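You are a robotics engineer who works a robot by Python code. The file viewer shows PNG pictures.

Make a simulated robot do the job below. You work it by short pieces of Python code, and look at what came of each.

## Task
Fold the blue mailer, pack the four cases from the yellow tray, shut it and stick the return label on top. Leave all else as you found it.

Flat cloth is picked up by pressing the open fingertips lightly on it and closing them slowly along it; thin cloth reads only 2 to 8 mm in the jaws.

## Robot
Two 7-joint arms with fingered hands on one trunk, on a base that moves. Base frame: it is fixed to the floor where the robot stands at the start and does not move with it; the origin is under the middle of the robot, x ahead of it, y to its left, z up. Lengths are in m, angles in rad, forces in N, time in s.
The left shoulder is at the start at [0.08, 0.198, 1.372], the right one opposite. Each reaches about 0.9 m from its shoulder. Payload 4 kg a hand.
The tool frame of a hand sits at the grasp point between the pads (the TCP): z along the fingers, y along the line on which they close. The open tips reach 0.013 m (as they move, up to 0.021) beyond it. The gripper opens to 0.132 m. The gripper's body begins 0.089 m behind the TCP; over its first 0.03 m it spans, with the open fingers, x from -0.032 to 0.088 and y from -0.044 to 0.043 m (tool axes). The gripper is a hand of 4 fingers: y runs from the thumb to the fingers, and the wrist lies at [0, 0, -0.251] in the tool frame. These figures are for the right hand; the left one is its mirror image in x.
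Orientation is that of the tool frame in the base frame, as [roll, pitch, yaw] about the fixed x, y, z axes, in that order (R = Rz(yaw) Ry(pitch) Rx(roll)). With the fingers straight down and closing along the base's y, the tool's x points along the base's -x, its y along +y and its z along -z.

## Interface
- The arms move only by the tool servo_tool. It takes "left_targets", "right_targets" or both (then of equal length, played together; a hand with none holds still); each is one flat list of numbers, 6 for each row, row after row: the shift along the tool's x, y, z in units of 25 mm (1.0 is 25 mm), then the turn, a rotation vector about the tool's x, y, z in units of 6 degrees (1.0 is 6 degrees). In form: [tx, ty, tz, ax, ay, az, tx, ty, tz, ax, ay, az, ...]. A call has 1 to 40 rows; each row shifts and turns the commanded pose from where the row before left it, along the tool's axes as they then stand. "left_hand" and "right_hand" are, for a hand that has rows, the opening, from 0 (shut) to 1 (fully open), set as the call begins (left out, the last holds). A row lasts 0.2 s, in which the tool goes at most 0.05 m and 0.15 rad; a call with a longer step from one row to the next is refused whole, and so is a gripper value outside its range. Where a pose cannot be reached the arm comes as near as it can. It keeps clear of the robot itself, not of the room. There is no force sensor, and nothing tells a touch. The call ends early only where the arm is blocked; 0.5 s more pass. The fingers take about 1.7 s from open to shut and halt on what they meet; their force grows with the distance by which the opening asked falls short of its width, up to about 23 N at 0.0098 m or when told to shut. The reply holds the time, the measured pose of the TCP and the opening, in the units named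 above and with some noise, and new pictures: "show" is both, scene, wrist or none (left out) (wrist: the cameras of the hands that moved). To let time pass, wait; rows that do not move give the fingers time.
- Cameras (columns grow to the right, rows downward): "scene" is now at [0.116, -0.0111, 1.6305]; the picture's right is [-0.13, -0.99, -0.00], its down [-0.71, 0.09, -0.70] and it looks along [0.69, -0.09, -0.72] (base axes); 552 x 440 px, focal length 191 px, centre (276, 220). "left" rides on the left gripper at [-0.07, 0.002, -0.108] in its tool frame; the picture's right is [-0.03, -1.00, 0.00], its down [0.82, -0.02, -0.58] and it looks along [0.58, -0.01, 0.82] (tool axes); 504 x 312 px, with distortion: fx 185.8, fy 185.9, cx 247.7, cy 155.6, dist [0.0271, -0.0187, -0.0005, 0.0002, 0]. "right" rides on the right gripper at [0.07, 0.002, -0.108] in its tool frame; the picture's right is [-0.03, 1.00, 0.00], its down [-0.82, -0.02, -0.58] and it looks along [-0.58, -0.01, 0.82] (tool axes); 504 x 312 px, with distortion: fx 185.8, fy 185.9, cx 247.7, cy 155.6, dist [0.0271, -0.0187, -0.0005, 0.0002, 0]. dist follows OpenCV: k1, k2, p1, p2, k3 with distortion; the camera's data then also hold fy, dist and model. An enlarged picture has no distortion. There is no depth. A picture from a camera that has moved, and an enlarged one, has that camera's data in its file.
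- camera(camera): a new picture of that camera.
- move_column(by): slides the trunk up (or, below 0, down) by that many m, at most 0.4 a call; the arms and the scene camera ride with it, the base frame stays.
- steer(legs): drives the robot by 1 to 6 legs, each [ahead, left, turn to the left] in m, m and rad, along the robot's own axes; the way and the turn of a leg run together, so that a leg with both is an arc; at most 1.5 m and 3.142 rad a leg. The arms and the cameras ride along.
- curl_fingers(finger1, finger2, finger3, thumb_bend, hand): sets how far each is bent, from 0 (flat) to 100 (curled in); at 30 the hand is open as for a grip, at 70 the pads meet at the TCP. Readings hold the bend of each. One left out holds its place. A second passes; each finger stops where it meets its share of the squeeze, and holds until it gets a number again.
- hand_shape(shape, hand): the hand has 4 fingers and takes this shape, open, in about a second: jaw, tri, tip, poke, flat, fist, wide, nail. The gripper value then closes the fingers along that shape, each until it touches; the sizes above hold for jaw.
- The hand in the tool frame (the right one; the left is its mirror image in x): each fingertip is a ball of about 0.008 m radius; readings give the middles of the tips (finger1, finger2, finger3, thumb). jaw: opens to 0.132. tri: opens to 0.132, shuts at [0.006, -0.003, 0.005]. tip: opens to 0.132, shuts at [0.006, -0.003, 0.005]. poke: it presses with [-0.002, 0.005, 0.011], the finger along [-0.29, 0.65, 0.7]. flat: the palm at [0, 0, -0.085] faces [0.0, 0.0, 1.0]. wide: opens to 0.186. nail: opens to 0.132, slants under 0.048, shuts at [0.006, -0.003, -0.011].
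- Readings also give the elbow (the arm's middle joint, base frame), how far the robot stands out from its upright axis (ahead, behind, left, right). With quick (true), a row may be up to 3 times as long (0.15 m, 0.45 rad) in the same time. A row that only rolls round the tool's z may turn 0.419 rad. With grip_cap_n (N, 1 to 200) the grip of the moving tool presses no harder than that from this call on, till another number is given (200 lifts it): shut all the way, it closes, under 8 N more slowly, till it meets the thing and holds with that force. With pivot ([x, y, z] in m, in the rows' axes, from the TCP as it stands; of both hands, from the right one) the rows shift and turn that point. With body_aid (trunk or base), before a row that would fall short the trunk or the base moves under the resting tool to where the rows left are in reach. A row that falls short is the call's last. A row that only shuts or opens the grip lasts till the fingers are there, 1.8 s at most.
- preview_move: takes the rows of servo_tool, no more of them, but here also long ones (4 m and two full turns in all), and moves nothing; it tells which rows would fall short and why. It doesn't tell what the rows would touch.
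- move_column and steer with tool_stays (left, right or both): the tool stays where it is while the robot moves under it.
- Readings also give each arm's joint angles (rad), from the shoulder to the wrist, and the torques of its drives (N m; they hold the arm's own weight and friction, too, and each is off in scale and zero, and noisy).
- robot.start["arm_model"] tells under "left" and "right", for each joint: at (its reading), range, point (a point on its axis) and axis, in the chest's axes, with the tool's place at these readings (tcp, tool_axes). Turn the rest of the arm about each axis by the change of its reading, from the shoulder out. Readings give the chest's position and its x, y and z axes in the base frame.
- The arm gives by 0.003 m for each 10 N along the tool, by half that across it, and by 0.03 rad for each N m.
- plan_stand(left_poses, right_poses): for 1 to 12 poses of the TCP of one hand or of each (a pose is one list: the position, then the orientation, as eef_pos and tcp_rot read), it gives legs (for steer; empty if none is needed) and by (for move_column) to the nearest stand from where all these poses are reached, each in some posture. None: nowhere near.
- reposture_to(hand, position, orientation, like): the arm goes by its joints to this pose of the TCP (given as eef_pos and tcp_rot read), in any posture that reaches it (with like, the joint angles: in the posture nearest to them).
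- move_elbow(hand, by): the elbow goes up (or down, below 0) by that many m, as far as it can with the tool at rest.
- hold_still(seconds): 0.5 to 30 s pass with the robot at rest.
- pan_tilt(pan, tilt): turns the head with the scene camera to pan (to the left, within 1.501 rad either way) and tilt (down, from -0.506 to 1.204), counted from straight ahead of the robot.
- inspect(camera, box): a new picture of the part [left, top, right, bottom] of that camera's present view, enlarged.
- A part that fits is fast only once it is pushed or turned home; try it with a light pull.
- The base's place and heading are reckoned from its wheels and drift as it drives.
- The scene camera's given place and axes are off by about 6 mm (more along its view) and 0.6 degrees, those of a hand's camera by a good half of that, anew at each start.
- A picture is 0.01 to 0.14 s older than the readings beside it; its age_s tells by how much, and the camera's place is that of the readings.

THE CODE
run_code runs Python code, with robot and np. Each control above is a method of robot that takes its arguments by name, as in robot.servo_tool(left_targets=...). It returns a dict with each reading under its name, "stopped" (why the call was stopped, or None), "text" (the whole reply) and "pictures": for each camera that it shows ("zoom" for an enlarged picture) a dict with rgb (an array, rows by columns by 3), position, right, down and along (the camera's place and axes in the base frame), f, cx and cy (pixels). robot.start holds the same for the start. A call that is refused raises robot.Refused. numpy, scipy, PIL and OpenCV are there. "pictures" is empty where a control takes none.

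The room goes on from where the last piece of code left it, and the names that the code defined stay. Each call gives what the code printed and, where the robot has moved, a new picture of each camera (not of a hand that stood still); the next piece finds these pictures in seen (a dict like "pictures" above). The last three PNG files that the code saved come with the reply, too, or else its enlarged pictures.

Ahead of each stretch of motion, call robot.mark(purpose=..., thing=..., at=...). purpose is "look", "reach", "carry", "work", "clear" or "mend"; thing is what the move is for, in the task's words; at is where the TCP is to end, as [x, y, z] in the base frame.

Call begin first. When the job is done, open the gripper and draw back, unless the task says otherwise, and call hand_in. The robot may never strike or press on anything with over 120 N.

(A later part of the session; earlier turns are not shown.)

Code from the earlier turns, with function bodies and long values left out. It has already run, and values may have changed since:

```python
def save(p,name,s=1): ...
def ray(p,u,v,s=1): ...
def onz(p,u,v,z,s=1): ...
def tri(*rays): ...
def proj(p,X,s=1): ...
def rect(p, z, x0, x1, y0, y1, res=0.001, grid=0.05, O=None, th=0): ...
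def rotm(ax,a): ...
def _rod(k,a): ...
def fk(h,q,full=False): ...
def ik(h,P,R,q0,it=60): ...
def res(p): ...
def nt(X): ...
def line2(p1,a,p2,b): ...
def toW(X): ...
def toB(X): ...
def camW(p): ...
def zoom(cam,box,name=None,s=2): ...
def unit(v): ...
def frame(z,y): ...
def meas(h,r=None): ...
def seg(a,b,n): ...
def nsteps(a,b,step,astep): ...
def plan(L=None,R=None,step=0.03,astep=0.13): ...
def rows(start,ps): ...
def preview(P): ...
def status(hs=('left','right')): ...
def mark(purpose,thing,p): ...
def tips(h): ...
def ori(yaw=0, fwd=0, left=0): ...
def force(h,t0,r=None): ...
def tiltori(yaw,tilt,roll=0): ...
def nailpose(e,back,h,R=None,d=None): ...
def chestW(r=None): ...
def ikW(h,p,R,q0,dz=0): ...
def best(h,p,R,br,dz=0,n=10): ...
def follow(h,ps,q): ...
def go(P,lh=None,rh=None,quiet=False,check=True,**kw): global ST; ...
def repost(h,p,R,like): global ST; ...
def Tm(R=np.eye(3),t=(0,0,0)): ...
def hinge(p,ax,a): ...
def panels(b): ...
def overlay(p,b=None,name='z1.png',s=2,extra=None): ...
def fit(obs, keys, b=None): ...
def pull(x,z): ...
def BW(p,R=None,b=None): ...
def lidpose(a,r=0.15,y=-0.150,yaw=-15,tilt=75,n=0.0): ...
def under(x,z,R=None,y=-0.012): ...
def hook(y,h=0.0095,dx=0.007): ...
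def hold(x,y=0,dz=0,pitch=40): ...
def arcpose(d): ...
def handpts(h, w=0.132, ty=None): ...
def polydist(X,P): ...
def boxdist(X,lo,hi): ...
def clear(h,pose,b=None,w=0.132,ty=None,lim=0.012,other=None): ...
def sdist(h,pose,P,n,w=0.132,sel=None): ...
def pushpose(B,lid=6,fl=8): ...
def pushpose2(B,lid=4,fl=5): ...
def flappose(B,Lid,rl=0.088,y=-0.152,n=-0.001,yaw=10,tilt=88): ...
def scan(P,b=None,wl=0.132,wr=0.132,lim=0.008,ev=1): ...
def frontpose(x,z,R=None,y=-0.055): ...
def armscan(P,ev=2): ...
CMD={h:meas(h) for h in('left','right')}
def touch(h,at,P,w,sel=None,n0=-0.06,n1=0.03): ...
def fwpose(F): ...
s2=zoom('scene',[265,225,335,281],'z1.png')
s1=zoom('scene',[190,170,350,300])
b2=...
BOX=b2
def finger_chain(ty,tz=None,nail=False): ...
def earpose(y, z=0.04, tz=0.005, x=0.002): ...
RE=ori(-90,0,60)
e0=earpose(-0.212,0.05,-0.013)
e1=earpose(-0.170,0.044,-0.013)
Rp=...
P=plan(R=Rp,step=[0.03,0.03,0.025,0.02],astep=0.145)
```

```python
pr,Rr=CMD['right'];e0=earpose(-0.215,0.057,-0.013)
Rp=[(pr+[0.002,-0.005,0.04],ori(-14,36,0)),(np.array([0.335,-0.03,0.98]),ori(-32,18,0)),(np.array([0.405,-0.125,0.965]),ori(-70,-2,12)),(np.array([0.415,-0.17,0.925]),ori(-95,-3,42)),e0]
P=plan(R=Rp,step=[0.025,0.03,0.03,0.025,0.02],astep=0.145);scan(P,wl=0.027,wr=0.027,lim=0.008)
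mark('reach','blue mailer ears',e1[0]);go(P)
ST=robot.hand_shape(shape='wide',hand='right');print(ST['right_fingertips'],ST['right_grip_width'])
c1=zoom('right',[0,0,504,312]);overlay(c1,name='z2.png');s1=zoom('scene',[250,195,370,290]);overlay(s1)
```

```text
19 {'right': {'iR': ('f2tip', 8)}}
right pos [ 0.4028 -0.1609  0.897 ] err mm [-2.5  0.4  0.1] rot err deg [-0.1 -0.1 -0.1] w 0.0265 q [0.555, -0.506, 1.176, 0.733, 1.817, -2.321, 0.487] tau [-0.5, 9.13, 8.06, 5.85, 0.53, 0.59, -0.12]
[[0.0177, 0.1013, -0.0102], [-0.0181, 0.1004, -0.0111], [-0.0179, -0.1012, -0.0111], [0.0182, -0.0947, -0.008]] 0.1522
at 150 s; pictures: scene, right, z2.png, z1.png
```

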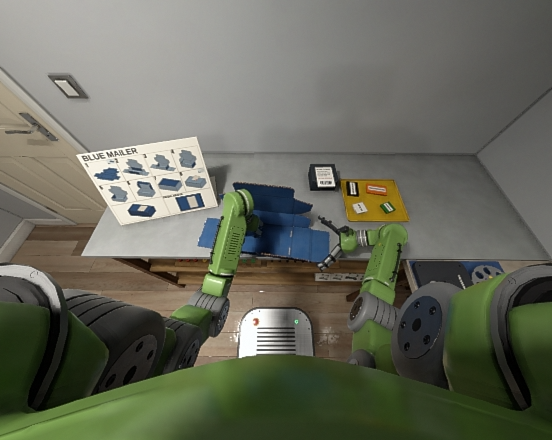

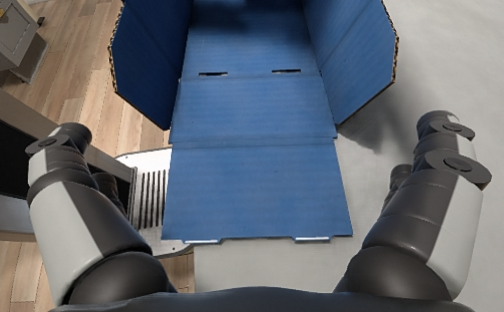

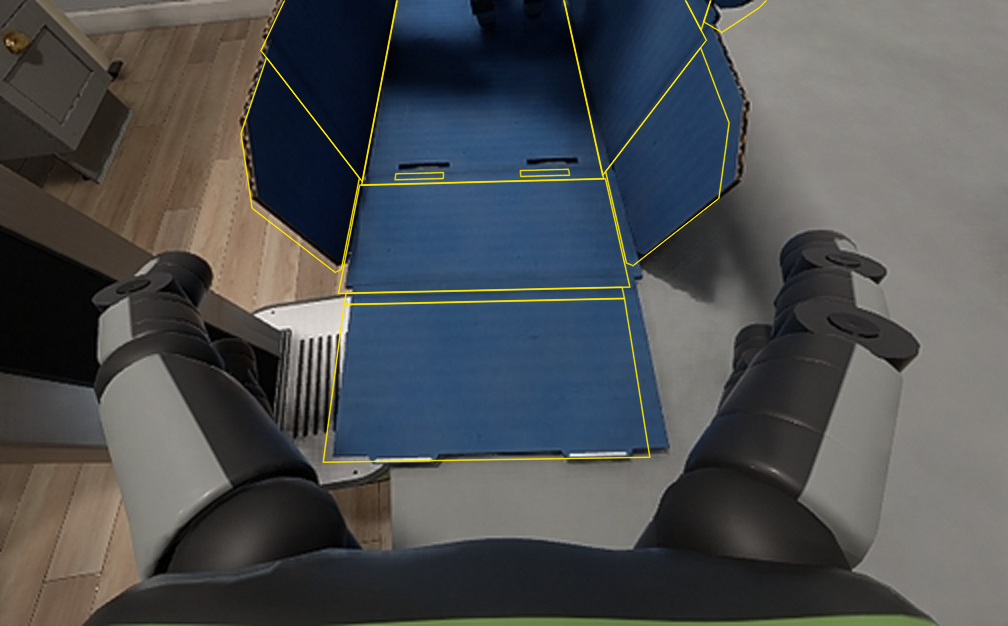

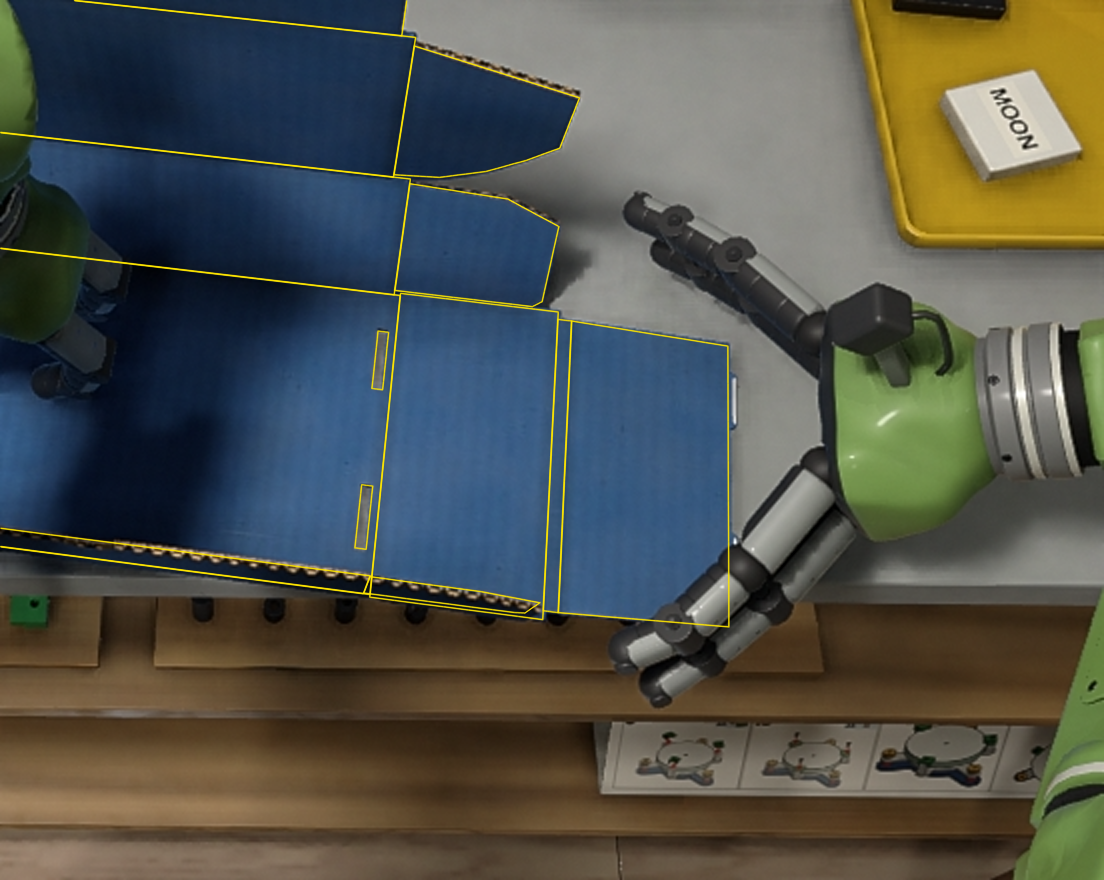

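```python
c2=zoom('right',[95,0,415,250],'z1.png')
c3=zoom('right',[160,50,350,170],'z2.png')
```

```text
at 150 s; pictures: z1.png, z2.png
```

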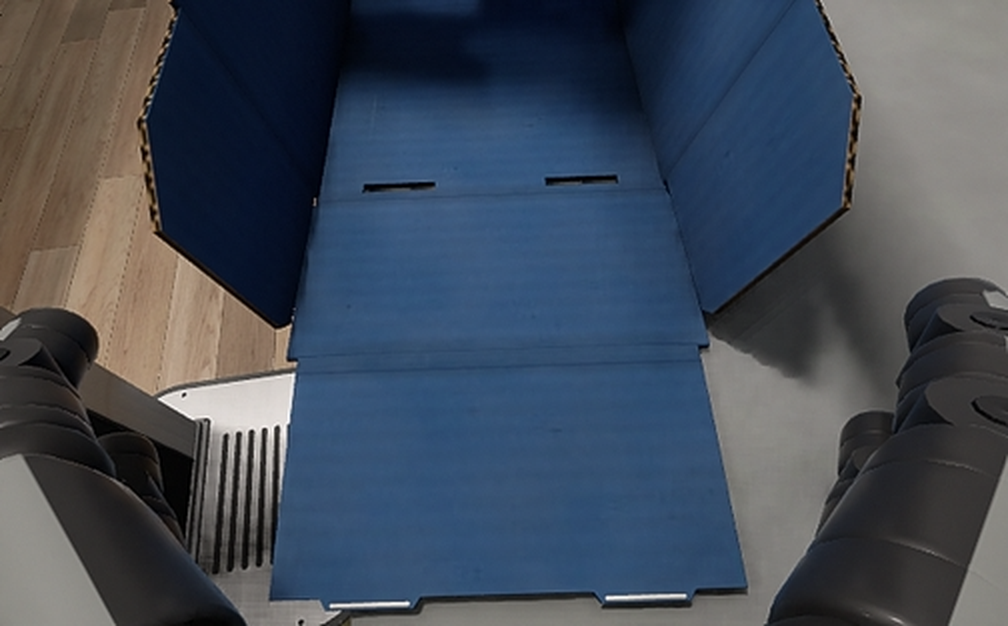

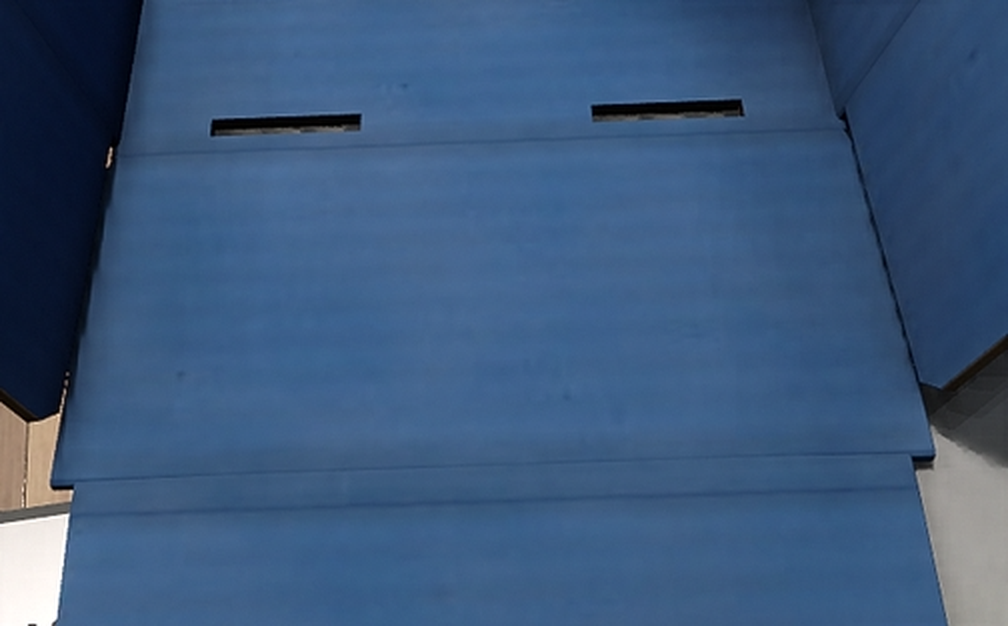

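```python
b2=fit([(c2,'iR',1,271,598),(c2,'iR',2,748,586),(c3,'oR',1,52,484),(c3,'oR',2,933,457),(c3,'slotR-1',1,211,119),(c3,'slotR-1',0,361,114),(c3,'slotR1',0,592,105),(c3,'slotR1',1,742,99),(c2,'eFR',3,162,229),(c2,'eFR',4,148,121),(c2,'eBR',3,842,205),(c2,'eBR',4,854,98)],['x','y','z','yaw','F','B'])
print(BOX)
```

```text
{'x': 0.4357, 'y': 0.052, 'z': 0.8668, 'yaw': -7.0986, 'F': 76.96, 'B': 74.2289} res mm [-0.   0.8 -0.5  0.1 -0.1 -0.7  0.4 -1.2  1.2  0.5 -0.1  0.4  0.1  0.6 -0.9  0.7  0.6 -0.1 -0.7 -0.6 -0.1  0.5  0.2 -0.7]
{'x': np.float64(0.4323229594346773), 'y': np.float64(0.049720366950335576), 'yaw': np.float64(-7.832868182329528), 'pitch': 0, 'z': 0.862, 'F': 77, 'B': np.float64(73.03913191507401), 'Lid': np.float64(27.83329076825675), 'Tk': 0, 'eFR': 0, 'eFL': 0, 'eBR': 0, 'eBL': 0, 'fR': np.float64(3.303870939004506), 'fL': 0, 'oR': 0, 'oL': 0, 'sR': 0, 'sL': 0, 'iR': 0, 'iL': 0}
at 150 s; pictures: none, as the robot has not moved
```

```python
BOX.update(x=0.436,y=0.053,yaw=-7.2,B=74)
e1=earpose(-0.182,0.046,-0.011,x=0.0)
go(plan(R=[e1],step=0.012));print(ST['right_fingertips'],clear('right',meas('right'),w=0.186))
c1=zoom('right',[0,0,504,312],'z2.png')
```

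```text
right pos [ 0.4127 -0.1267  0.8882] err mm [-0.6  0.4  1.3] rot err deg [-0.  -0.2 -0.2] w 0.1862 q [0.452, -0.513, 1.133, 0.773, 1.756, -2.185, 0.445] tau [0.39, 7.45, 8.27, 5.71, 0.63, 0.49, -0.08]
[[0.0181, 0.1025, -0.0128], [-0.0185, 0.1017, -0.0136], [-0.018, -0.1018, -0.0125], [0.0175, -0.1009, -0.0144]] {'eFR': ('th2', 3), 'eBR': ('f12', 1), 'table': ('f2tip', 11)}
at 152 s; pictures: scene, right, z2.png
```

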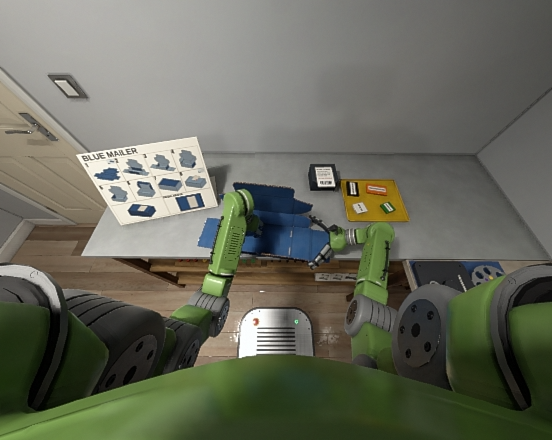

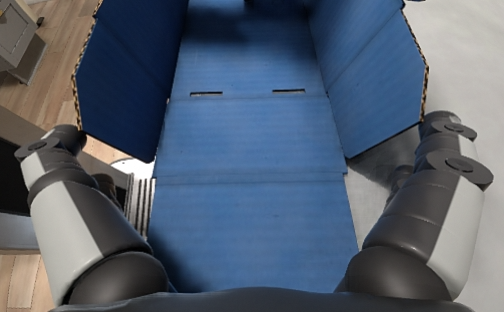

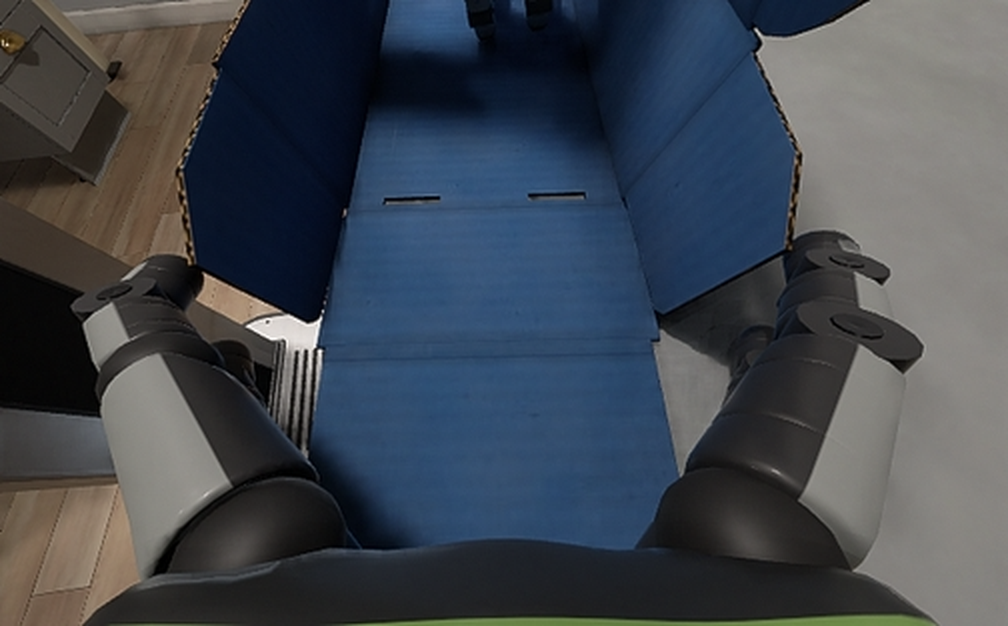

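```python
mark('work','blue mailer ears',earpose(-0.075,0.044)[0])
go({'right':seg(CMD['right'],earpose(-0.156,0.044,0.005,0.001),4)},rh=0.6);print(ST['right_fingertips'])
c1=zoom('right',[0,0,504,312],'z2.png')
```

```text
right pos [ 0.4137 -0.1162  0.8927] err mm [-2.1 -1.1 -0.2] rot err deg [-0.  -0.2 -0.2] w 0.1583 q [0.419, -0.536, 1.145, 0.798, 1.747, -2.154, 0.456] tau [-0.45, 7.9, 8.43, 5.82, 0.73, 0.63, -0.06]
[[0.0185, 0.0977, -0.0096], [-0.0175, 0.0777, 0.0035], [-0.018, -0.0734, 0.0051], [0.0178, -0.0894, -0.0058]]
at 153 s; pictures: scene, right, z2.png
```

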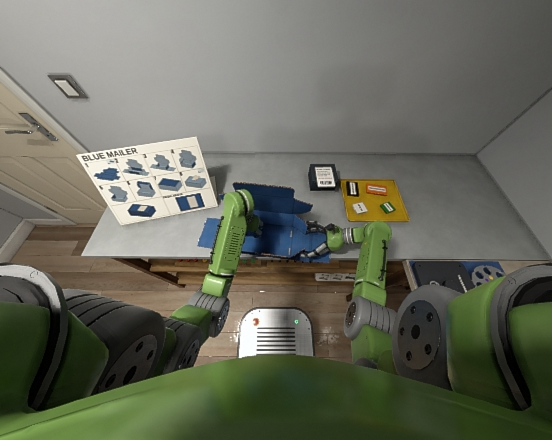

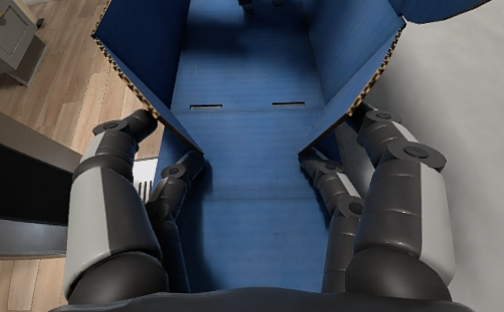

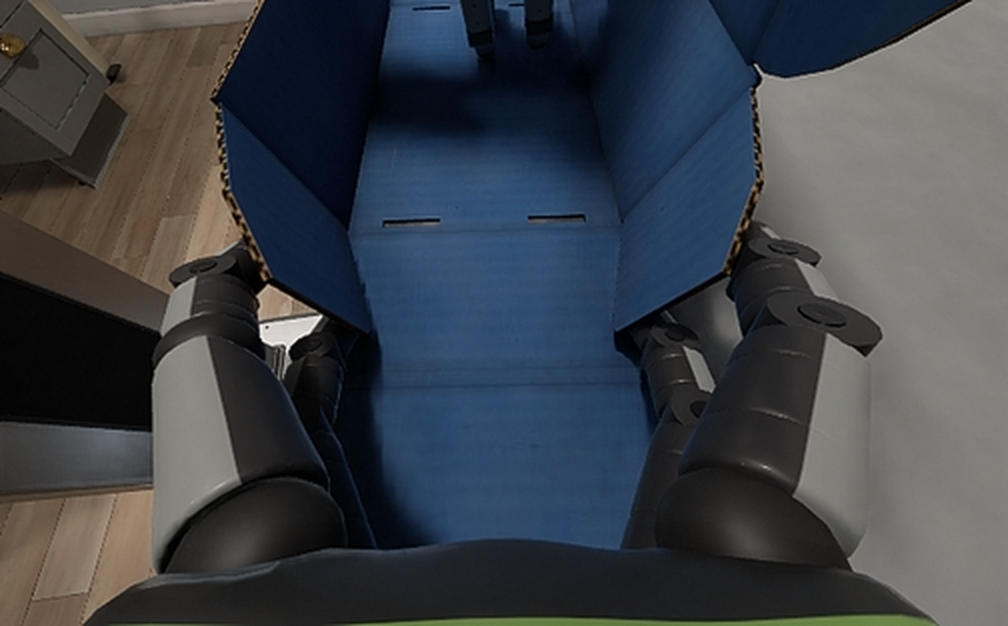

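```python
w=earpose(-0.138,0.044,0.005,0.001)
go({'right':seg(CMD['right'],w,4)+[w,w]},rh=0.36);print(ST['right_fingertips'])
c1=zoom('right',[0,0,504,312],'z2.png')
```

```text
right pos [ 0.4162 -0.0983  0.8929] err mm [-1.9 -1.  -0. ] rot err deg [ 0.2 -0.1  0.2] w 0.0739 q [0.368, -0.548, 1.14, 0.817, 1.728, -2.098, 0.45] tau [-0.19, 8.33, 8.01, 5.72, 0.94, 0.55, -0.08]
[[0.018, 0.0557, 0.0048], [-0.0177, 0.0408, 0.0056], [-0.0182, -0.0413, 0.0049], [0.0185, -0.0448, 0.0048]]
at 156 s; pictures: scene, right, z2.png
```

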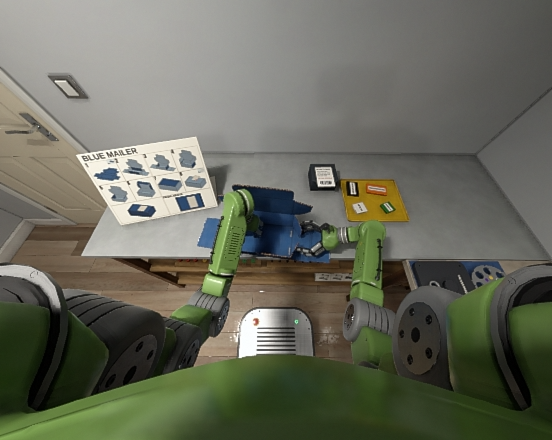

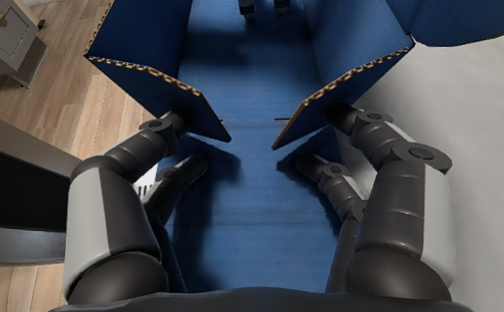

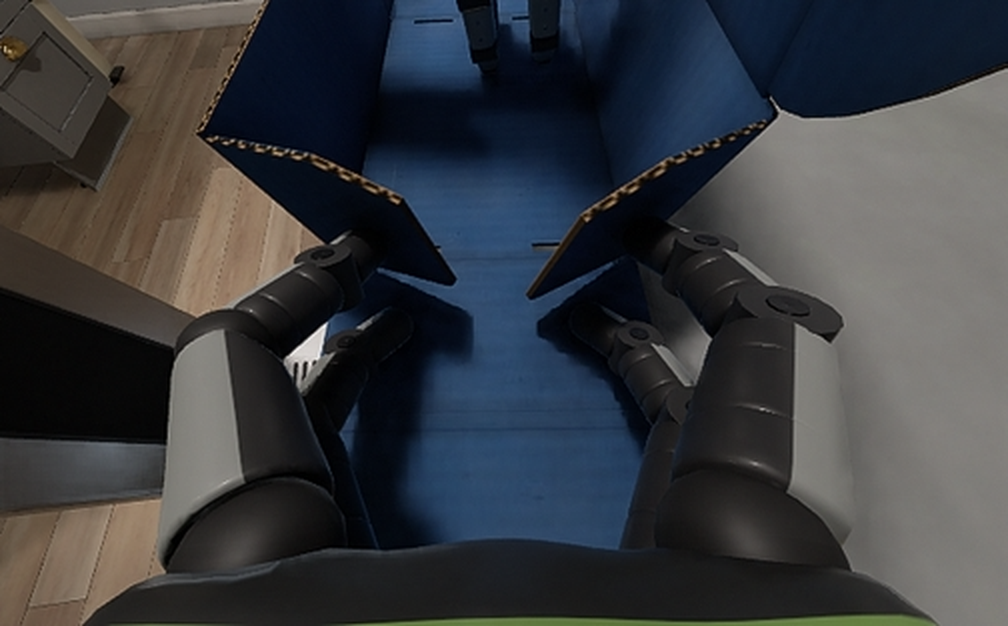

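```python
w=earpose(-0.088,0.044,0.005,0.001)
go({'right':seg(CMD['right'],w,6)},rh=0.29);print(ST['right_fingertips'])
c1=zoom('right',[0,0,504,312],'z2.png');s1=zoom('scene',[255,200,335,264],'z1.png')
```

```text
right pos [ 0.4231 -0.0495  0.8936] err mm [-1.2 -1.8  0.7] rot err deg [-0.  -0.2  0.3] w 0.0496 q [0.218, -0.572, 1.126, 0.871, 1.663, -1.925, 0.443] tau [0.01, 6.26, 7.89, 5.82, 0.62, 0.46, -0.12]
[[0.0176, 0.031, 0.0053], [-0.018, 0.0324, 0.0053], [-0.0186, -0.0325, 0.0049], [0.0184, -0.0331, 0.0048]]
at 158 s; pictures: scene, right, z2.png, z1.png
```

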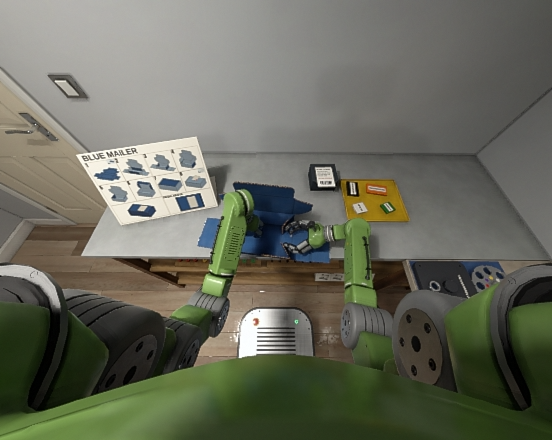

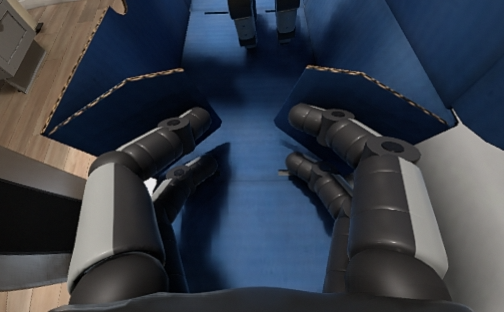

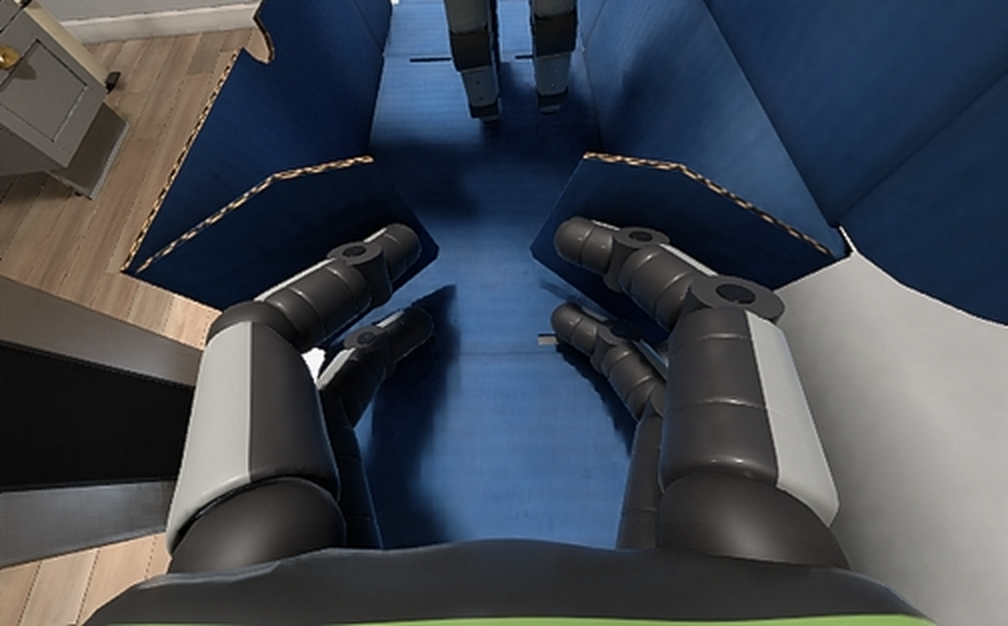

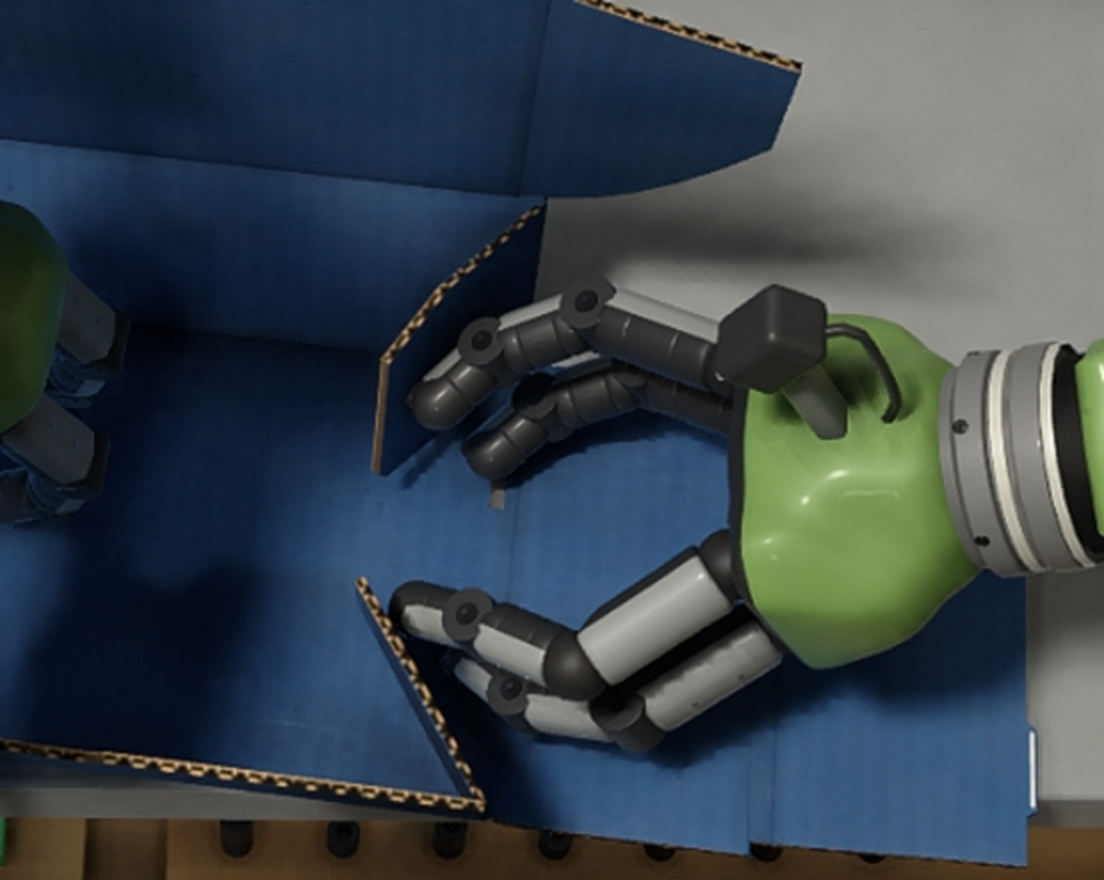

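```python
b2=fit([(c1,'eFR',3,372,161),(c1,'eFR',4,276,178),(c1,'eFR',2,438,250),(c1,'F',1,124,270),(c1,'eBR',3,586,156),(c1,'eBR',4,679,168),(c1,'eBR',2,531,252),(c1,'B',1,852,252)],['F','B','eFR','eBR'],dict(BOX,eFR=120,eBR=120,z=0.865))
w=earpose(-0.076,0.044,0.005,0.001)
go({'right':seg(CMD['right'],w,3)},rh=0.32);print(ST['right_fingertips'])
ST=robot.hold_still(seconds=6)
c1=zoom('right',[0,0,504,312],'z2.png');s1=zoom('scene',[255,200,335,264],'z1.png')
```

```text
{'F': 72.0751, 'B': 74.2507, 'eFR': 122.6194, 'eBR': 122.9556} res mm [-0.5  0.6 -1.1  1.2  0.5 -0.9  1.9 -0.9  0.8  1.9  2.4  2.  -0.1 -1.7 -3.6  0.4]
right pos [ 0.4229 -0.0377  0.8949] err mm [-2.9 -1.9  2. ] rot err deg [ 0.2 -0.2  0.1] w 0.0598 q [0.182, -0.574, 1.121, 0.88, 1.648, -1.881, 0.443] tau [-0.18, 7.08, 8.13, 6.22, 0.68, 0.37, -0.14]
[[0.0179, 0.0373, 0.0046], [-0.0177, 0.0373, 0.0054], [-0.0174, -0.0375, 0.0037], [0.0186, -0.0384, 0.0052]]
at 165 s; pictures: scene, right, z2.png, z1.png
```

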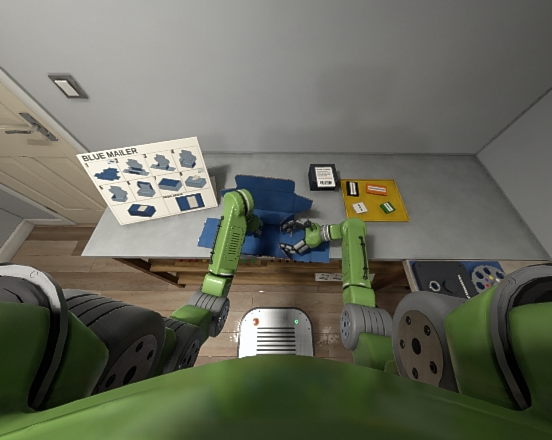

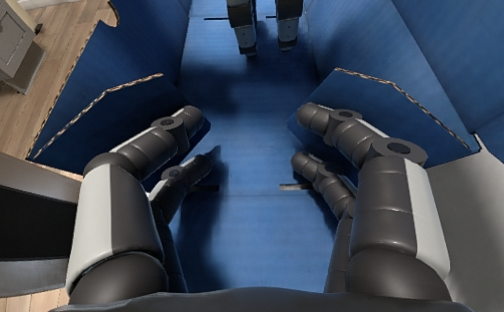

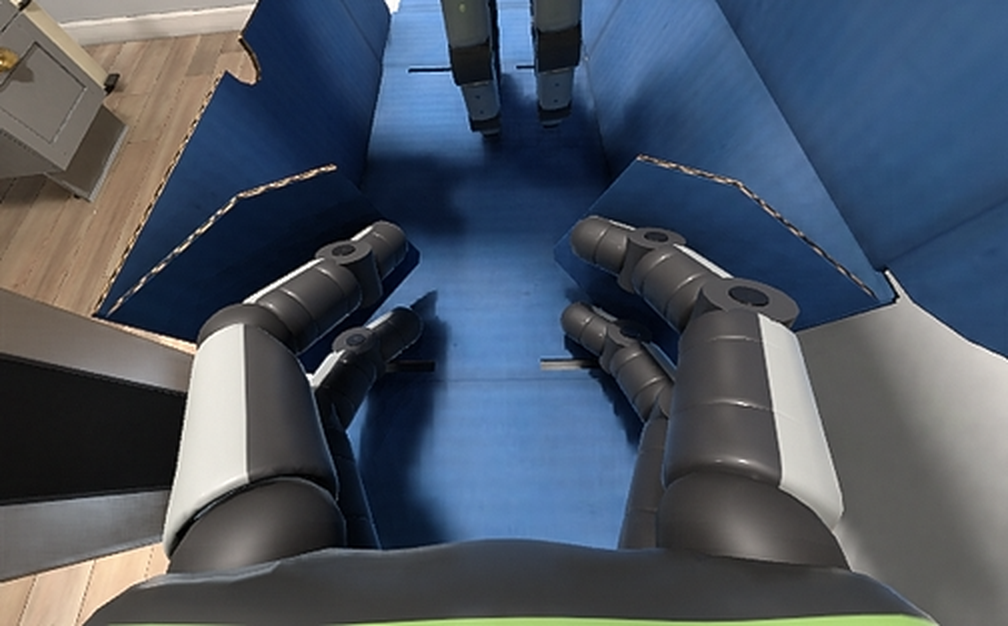

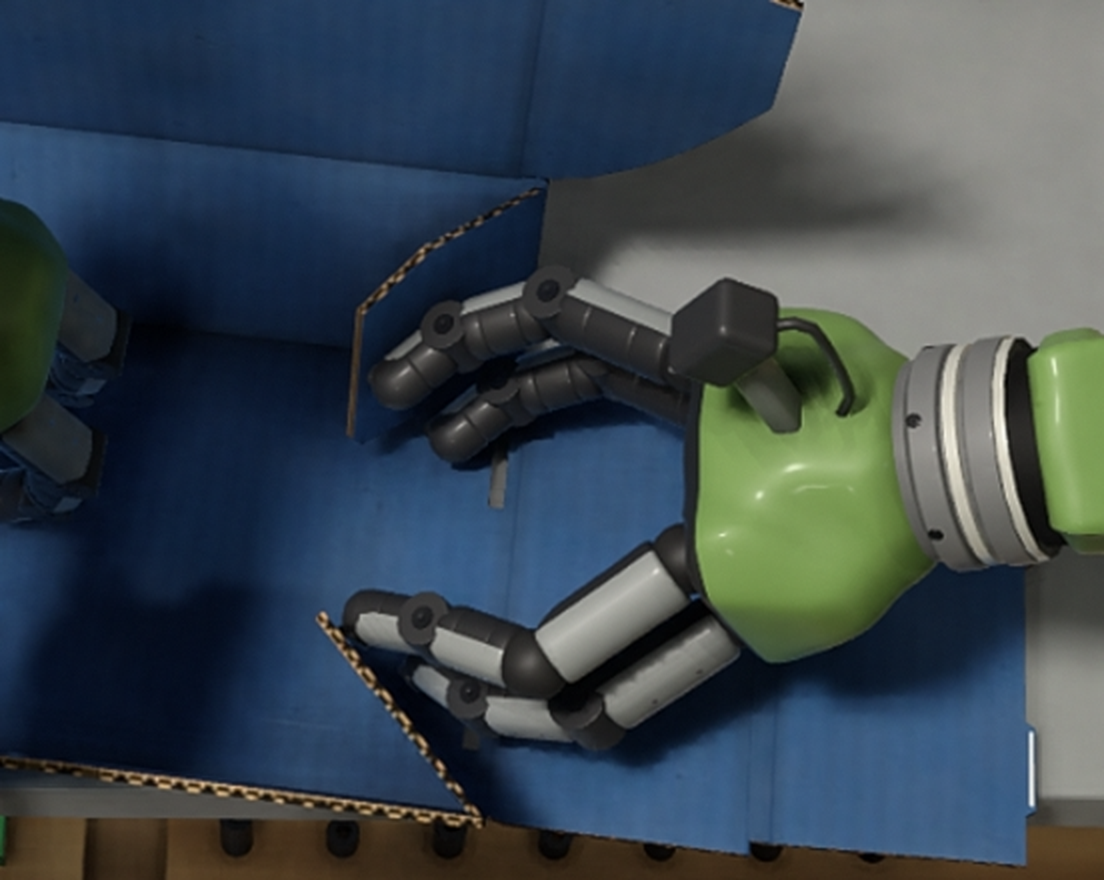

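```python
w=earpose(-0.185,0.055,0.005,-0.005)
mark('clear','blue mailer ears',w[0])
go(plan(R=[earpose(-0.13,0.046,0.005,0.0),w],step=0.018))
c1=zoom('right',[60,0,444,240],'z2.png');s1=zoom('scene',[255,195,345,267],'z1.png')
```

```text
right pos [ 0.4051 -0.1454  0.9035] err mm [-1.  -2.3 -0.4] rot err deg [ 0.1 -0.1  0.2] w 0.0595 q [0.506, -0.524, 1.166, 0.789, 1.824, -2.304, 0.518] tau [-0.77, 9.32, 8.54, 5.58, 0.7, 0.54, -0.08]
at 167 s; pictures: scene, right, z2.png, z1.png
```

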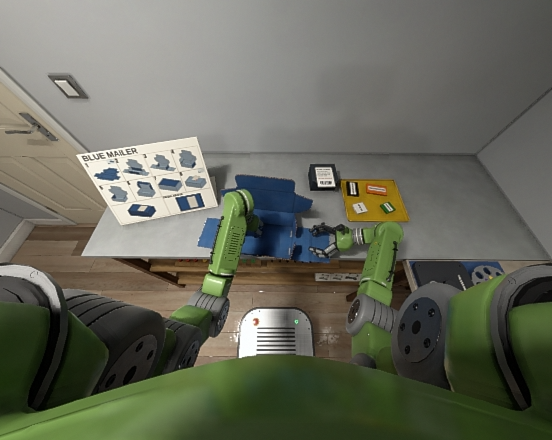

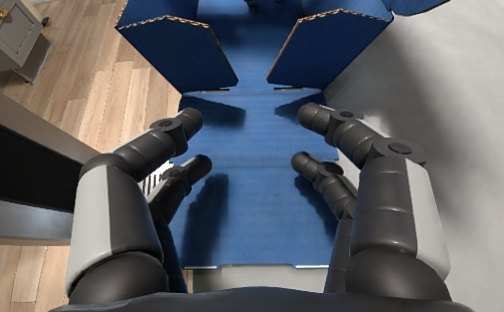

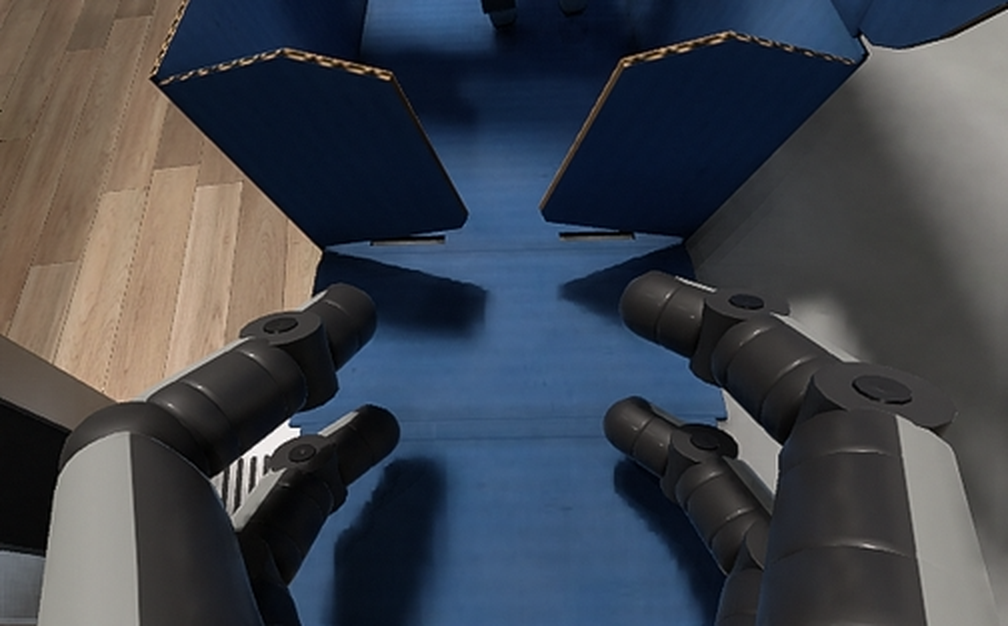

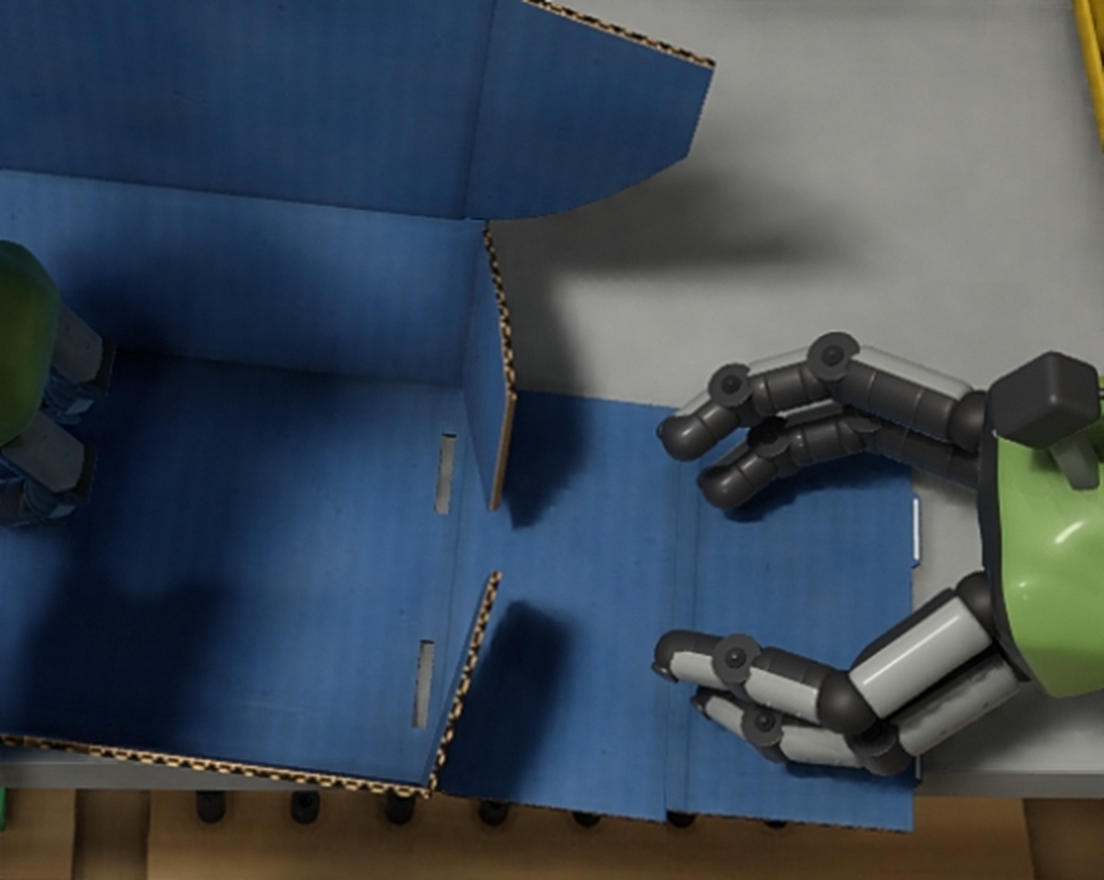

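```python
b2=fit([(c1,'eFR',3,391,76),(c1,'eFR',4,284,51),(c1,'eFR',2,467,213),(c1,'F',1,153,76),(c1,'eBR',3,623,63),(c1,'eBR',4,730,36),(c1,'eBR',2,541,206),(c1,'B',1,866,58),(c1,'floor',0,322,248),(c1,'floor',1,688,243),(c1,'slotR-1',1,371,241),(c1,'slotR1',1,633,233),(c1,'oR',2,725,416)],['x','y','yaw','F','B','eFR','eBR'],dict(BOX,eFR=75,eBR=75,z=0.865))
s2=zoom('scene',[190,160,350,290])
b3=fit([(s1,'iR',1,912,829),(s1,'oR',1,665,820),(s1,'F',1,432,795),(s1,'B',1,487,220),(s1,'fR',5,714,67),(s1,'fR',4,688,156),(s1,'eBR',3,514,396),(s1,'eFR',3,498,574),(s1,'slotR1',2,455,435),(s1,'slotR-1',2,425,727)],['x','y','yaw','F','B','Lid','eFR','eBR'],dict(b2,z=0.862))
overlay(s2,b3)
print('table edge',onz(s1,1000,771,0.860,2),onz(s1,100,760,0.860,2),panels(b3)['iR'][1],panels(b3)['oR'][1])
```

```text
{'x': 0.4361, 'y': 0.0536, 'yaw': -7.4379, 'F': 69.0699, 'B': 68.3835, 'eFR': 78.8416, 'eBR': 80.4406} res mm [-0.6 -0.1 -0.2  0.9 -0.2 -0.8  2.4  1.3  0.2  0.1  0.5  0.9  0.5 -1.  -2.9  2.3  2.   2.6 -2.3  1.8  2.6 -1.9 -0.9 -0.4 -0.4 -1.4]
{'x': 0.432, 'y': 0.0494, 'yaw': -7.7011, 'F': 69.5272, 'B': 67.8248, 'Lid': 25.7444, 'eFR': 78.6397, 'eBR': 78.5938} res mm [-0.5 -0.3 -0.6 -0.3 -0.4 -0.2  0.1  0.6 -0.   0.  -0.5 -0.1 -0.  -0.2 -0.1  0.2  0.9  0.9  1.2 -0.3]
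table edge [ 0.3481 -0.2423  0.86  ] [0.3528 0.0549 0.86  ] [ 0.3283 -0.2095  0.862 ] [ 0.3316 -0.1294  0.862 ]
at 167 s; pictures: z1.png
```

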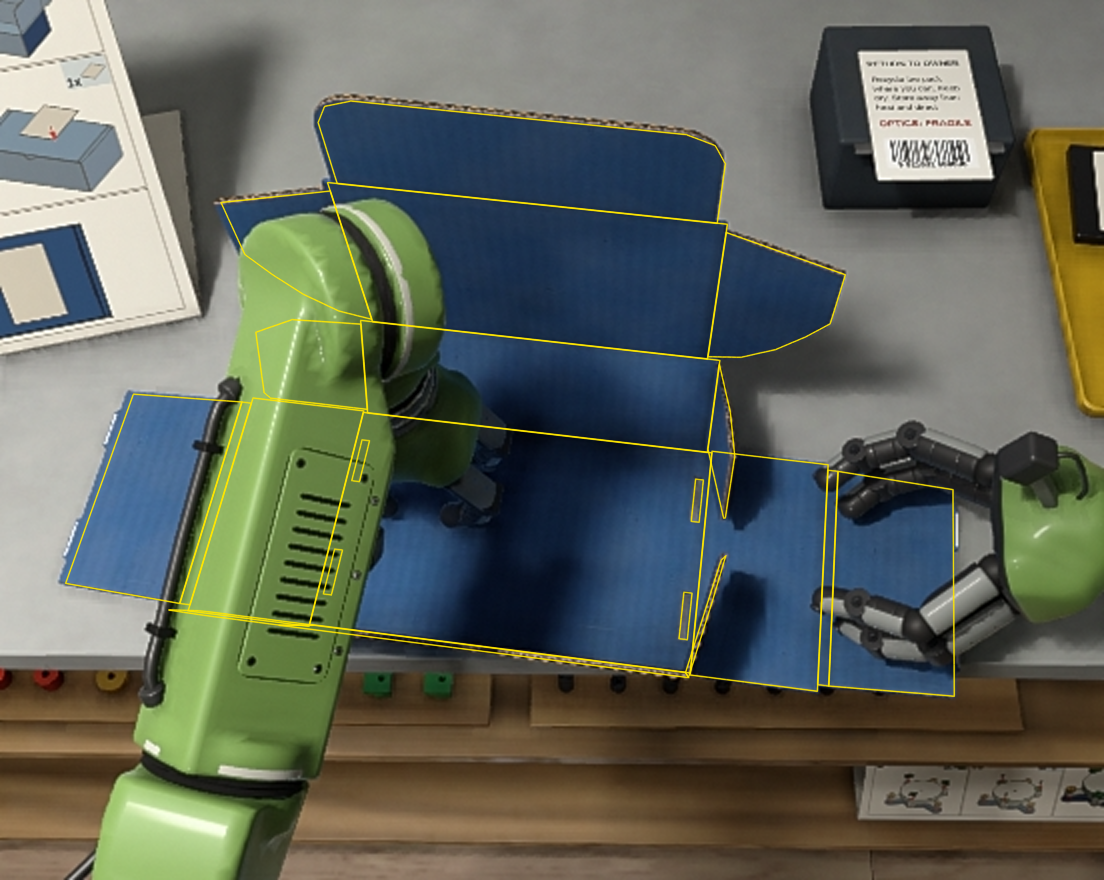

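```python
BOX=dict(b2,z=0.862,Lid=26,B=68,F=69.5)
RS=rotm([0,0,1],np.radians(-5))@tiltori(0,66);f3=np.array([-0.018,-0.074,0.005])
def hookS(p,R=None):
    R=RS if R is None else R;return (np.array(p)-R@f3,R)
print(panels(BOX)['iR'])
h0=hookS([0.333,-0.245,0.885]);h1=hookS([0.335,-0.232,0.842]);h2=hookS([0.339,-0.192,0.836])
pr,Rr=CMD['right']
Rp=[((pr+h0[0])/2+[0.012,-0.012,0.012],seg((pr,Rr),h0,2)[0][1]),h0,h1]
P=plan(R=Rp+[h2],step=[0.03,0.03,0.015,0.012],astep=0.145);preview(P);scan(P,wl=0.027,wr=lambda i:min(0.132,0.06+0.016*i),lim=0.008);armscan(P,2)
```

```text
[[ 0.3396 -0.1327  0.862 ]
 [ 0.3336 -0.2058  0.862 ]
 [ 0.4685 -0.2235  0.862 ]
 [ 0.4814 -0.1512  0.862 ]]
19 rows: right hand would fall short: row 11, 12, 17 (row 11: joint 3, 6 at its end (1 is at the shoulder); short by 0.004 m and 0.035 rad; another posture of the arm reaches the last pose; with body_aid the robot looks for a place from which the rows are in reach)
right fingertips at the last pose, as now bent (base frame): [[0.618, -0.24, 0.939], [0.654, -0.238, 0.939], [0.657, -0.268, 0.871], [0.621, -0.271, 0.87]]
14 {'right': {'table': ('f31', 7)}}
15 {'right': {'table': ('f31', 6)}}
16 {'right': {'table': ('f31', 5)}}
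17 {'right': {'iR': ('f32', 7), 'table': ('f31', 4)}}
18 {'right': {'iR': ('f31', 2), 'table': ('f31', 3)}}
r 0 [ 0.401 -0.151  0.91 ] [ 0.53 -0.53  1.16  0.81  1.86 -2.35  0.42] j3 [ 0.01 -0.15  1.22] j4 [ 0.12 -0.22  1.11] 
r 2 [ 0.39  -0.168  0.923] [ 0.6  -0.54  1.17  0.84  1.97 -2.48  0.24] j3 [ 0.01 -0.15  1.22] j4 [ 0.11 -0.22  1.11] 
r 4 [ 0.379 -0.184  0.935] [ 0.66 -0.55  1.2   0.84  2.1  -2.64  0.09] j3 [ 0.01 -0.14  1.22] j4 [ 0.11 -0.22  1.11] 
r 6 [ 0.364 -0.197  0.944] [ 0.72 -0.57  1.25  0.81  2.25 -2.82 -0.05] j3 [ 0.01 -0.13  1.23] j4 [ 0.11 -0.22  1.12] 
r 8 [ 0.346 -0.205  0.948] [ 0.78 -0.66  1.48  0.56  2.23 -2.85 -0.4 ] j3 [ 0.01 -0.12  1.23] j4 [ 0.11 -0.23  1.15] 
r 10 [ 0.327 -0.214  0.952] [ 0.83 -0.7   1.66  0.34  2.18 -2.86 -0.76] j3 [ 0.01 -0.12  1.24] j4 [ 0.11 -0.23  1.17] FAIL
r 12 [ 0.318 -0.214  0.94 ] [ 0.85 -0.69  1.65  0.29  2.15 -2.86 -0.95] j3 [ 0.01 -0.12  1.24] j4 [ 0.11 -0.23  1.17] 
r 14 [ 0.319 -0.205  0.912] [ 0.82 -0.64  1.47  0.41  2.08 -2.78 -1.02] j3 [ 0.01 -0.12  1.23] j4 [ 0.11 -0.23  1.15] 
r 16 [ 0.321 -0.185  0.909] [ 0.78 -0.7   1.44  0.51  2.04 -2.7  -1.05] j3 [ 0.   -0.12  1.24] j4 [ 0.1  -0.22  1.14] 
r 18 [ 0.323 -0.165  0.906] [ 0.72 -0.74  1.41  0.6   2.   -2.61 -1.08] j3 [-0.01 -0.12  1.24] j4 [ 0.09 -0.21  1.13]
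at 167 s; pictures: scene
```

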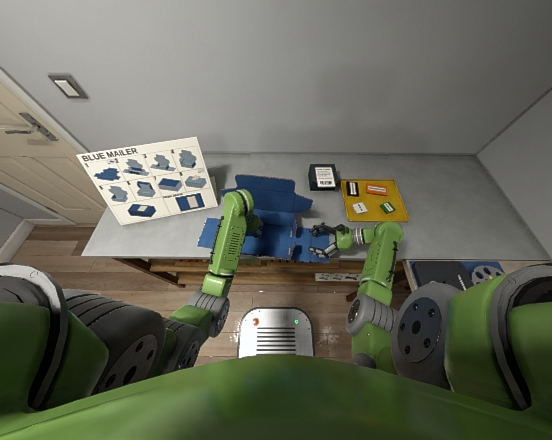

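```python
p=zoom('scene',[130,90,430,330],'z1.png',2)
overlay(p,BOX,'z2.png')
ps=camW(robot.camera(camera='scene')['pictures']['scene']);save(ps,'z3.png',2)
```

```text
at 167 s; pictures: z1.png, z2.png, z3.png
```

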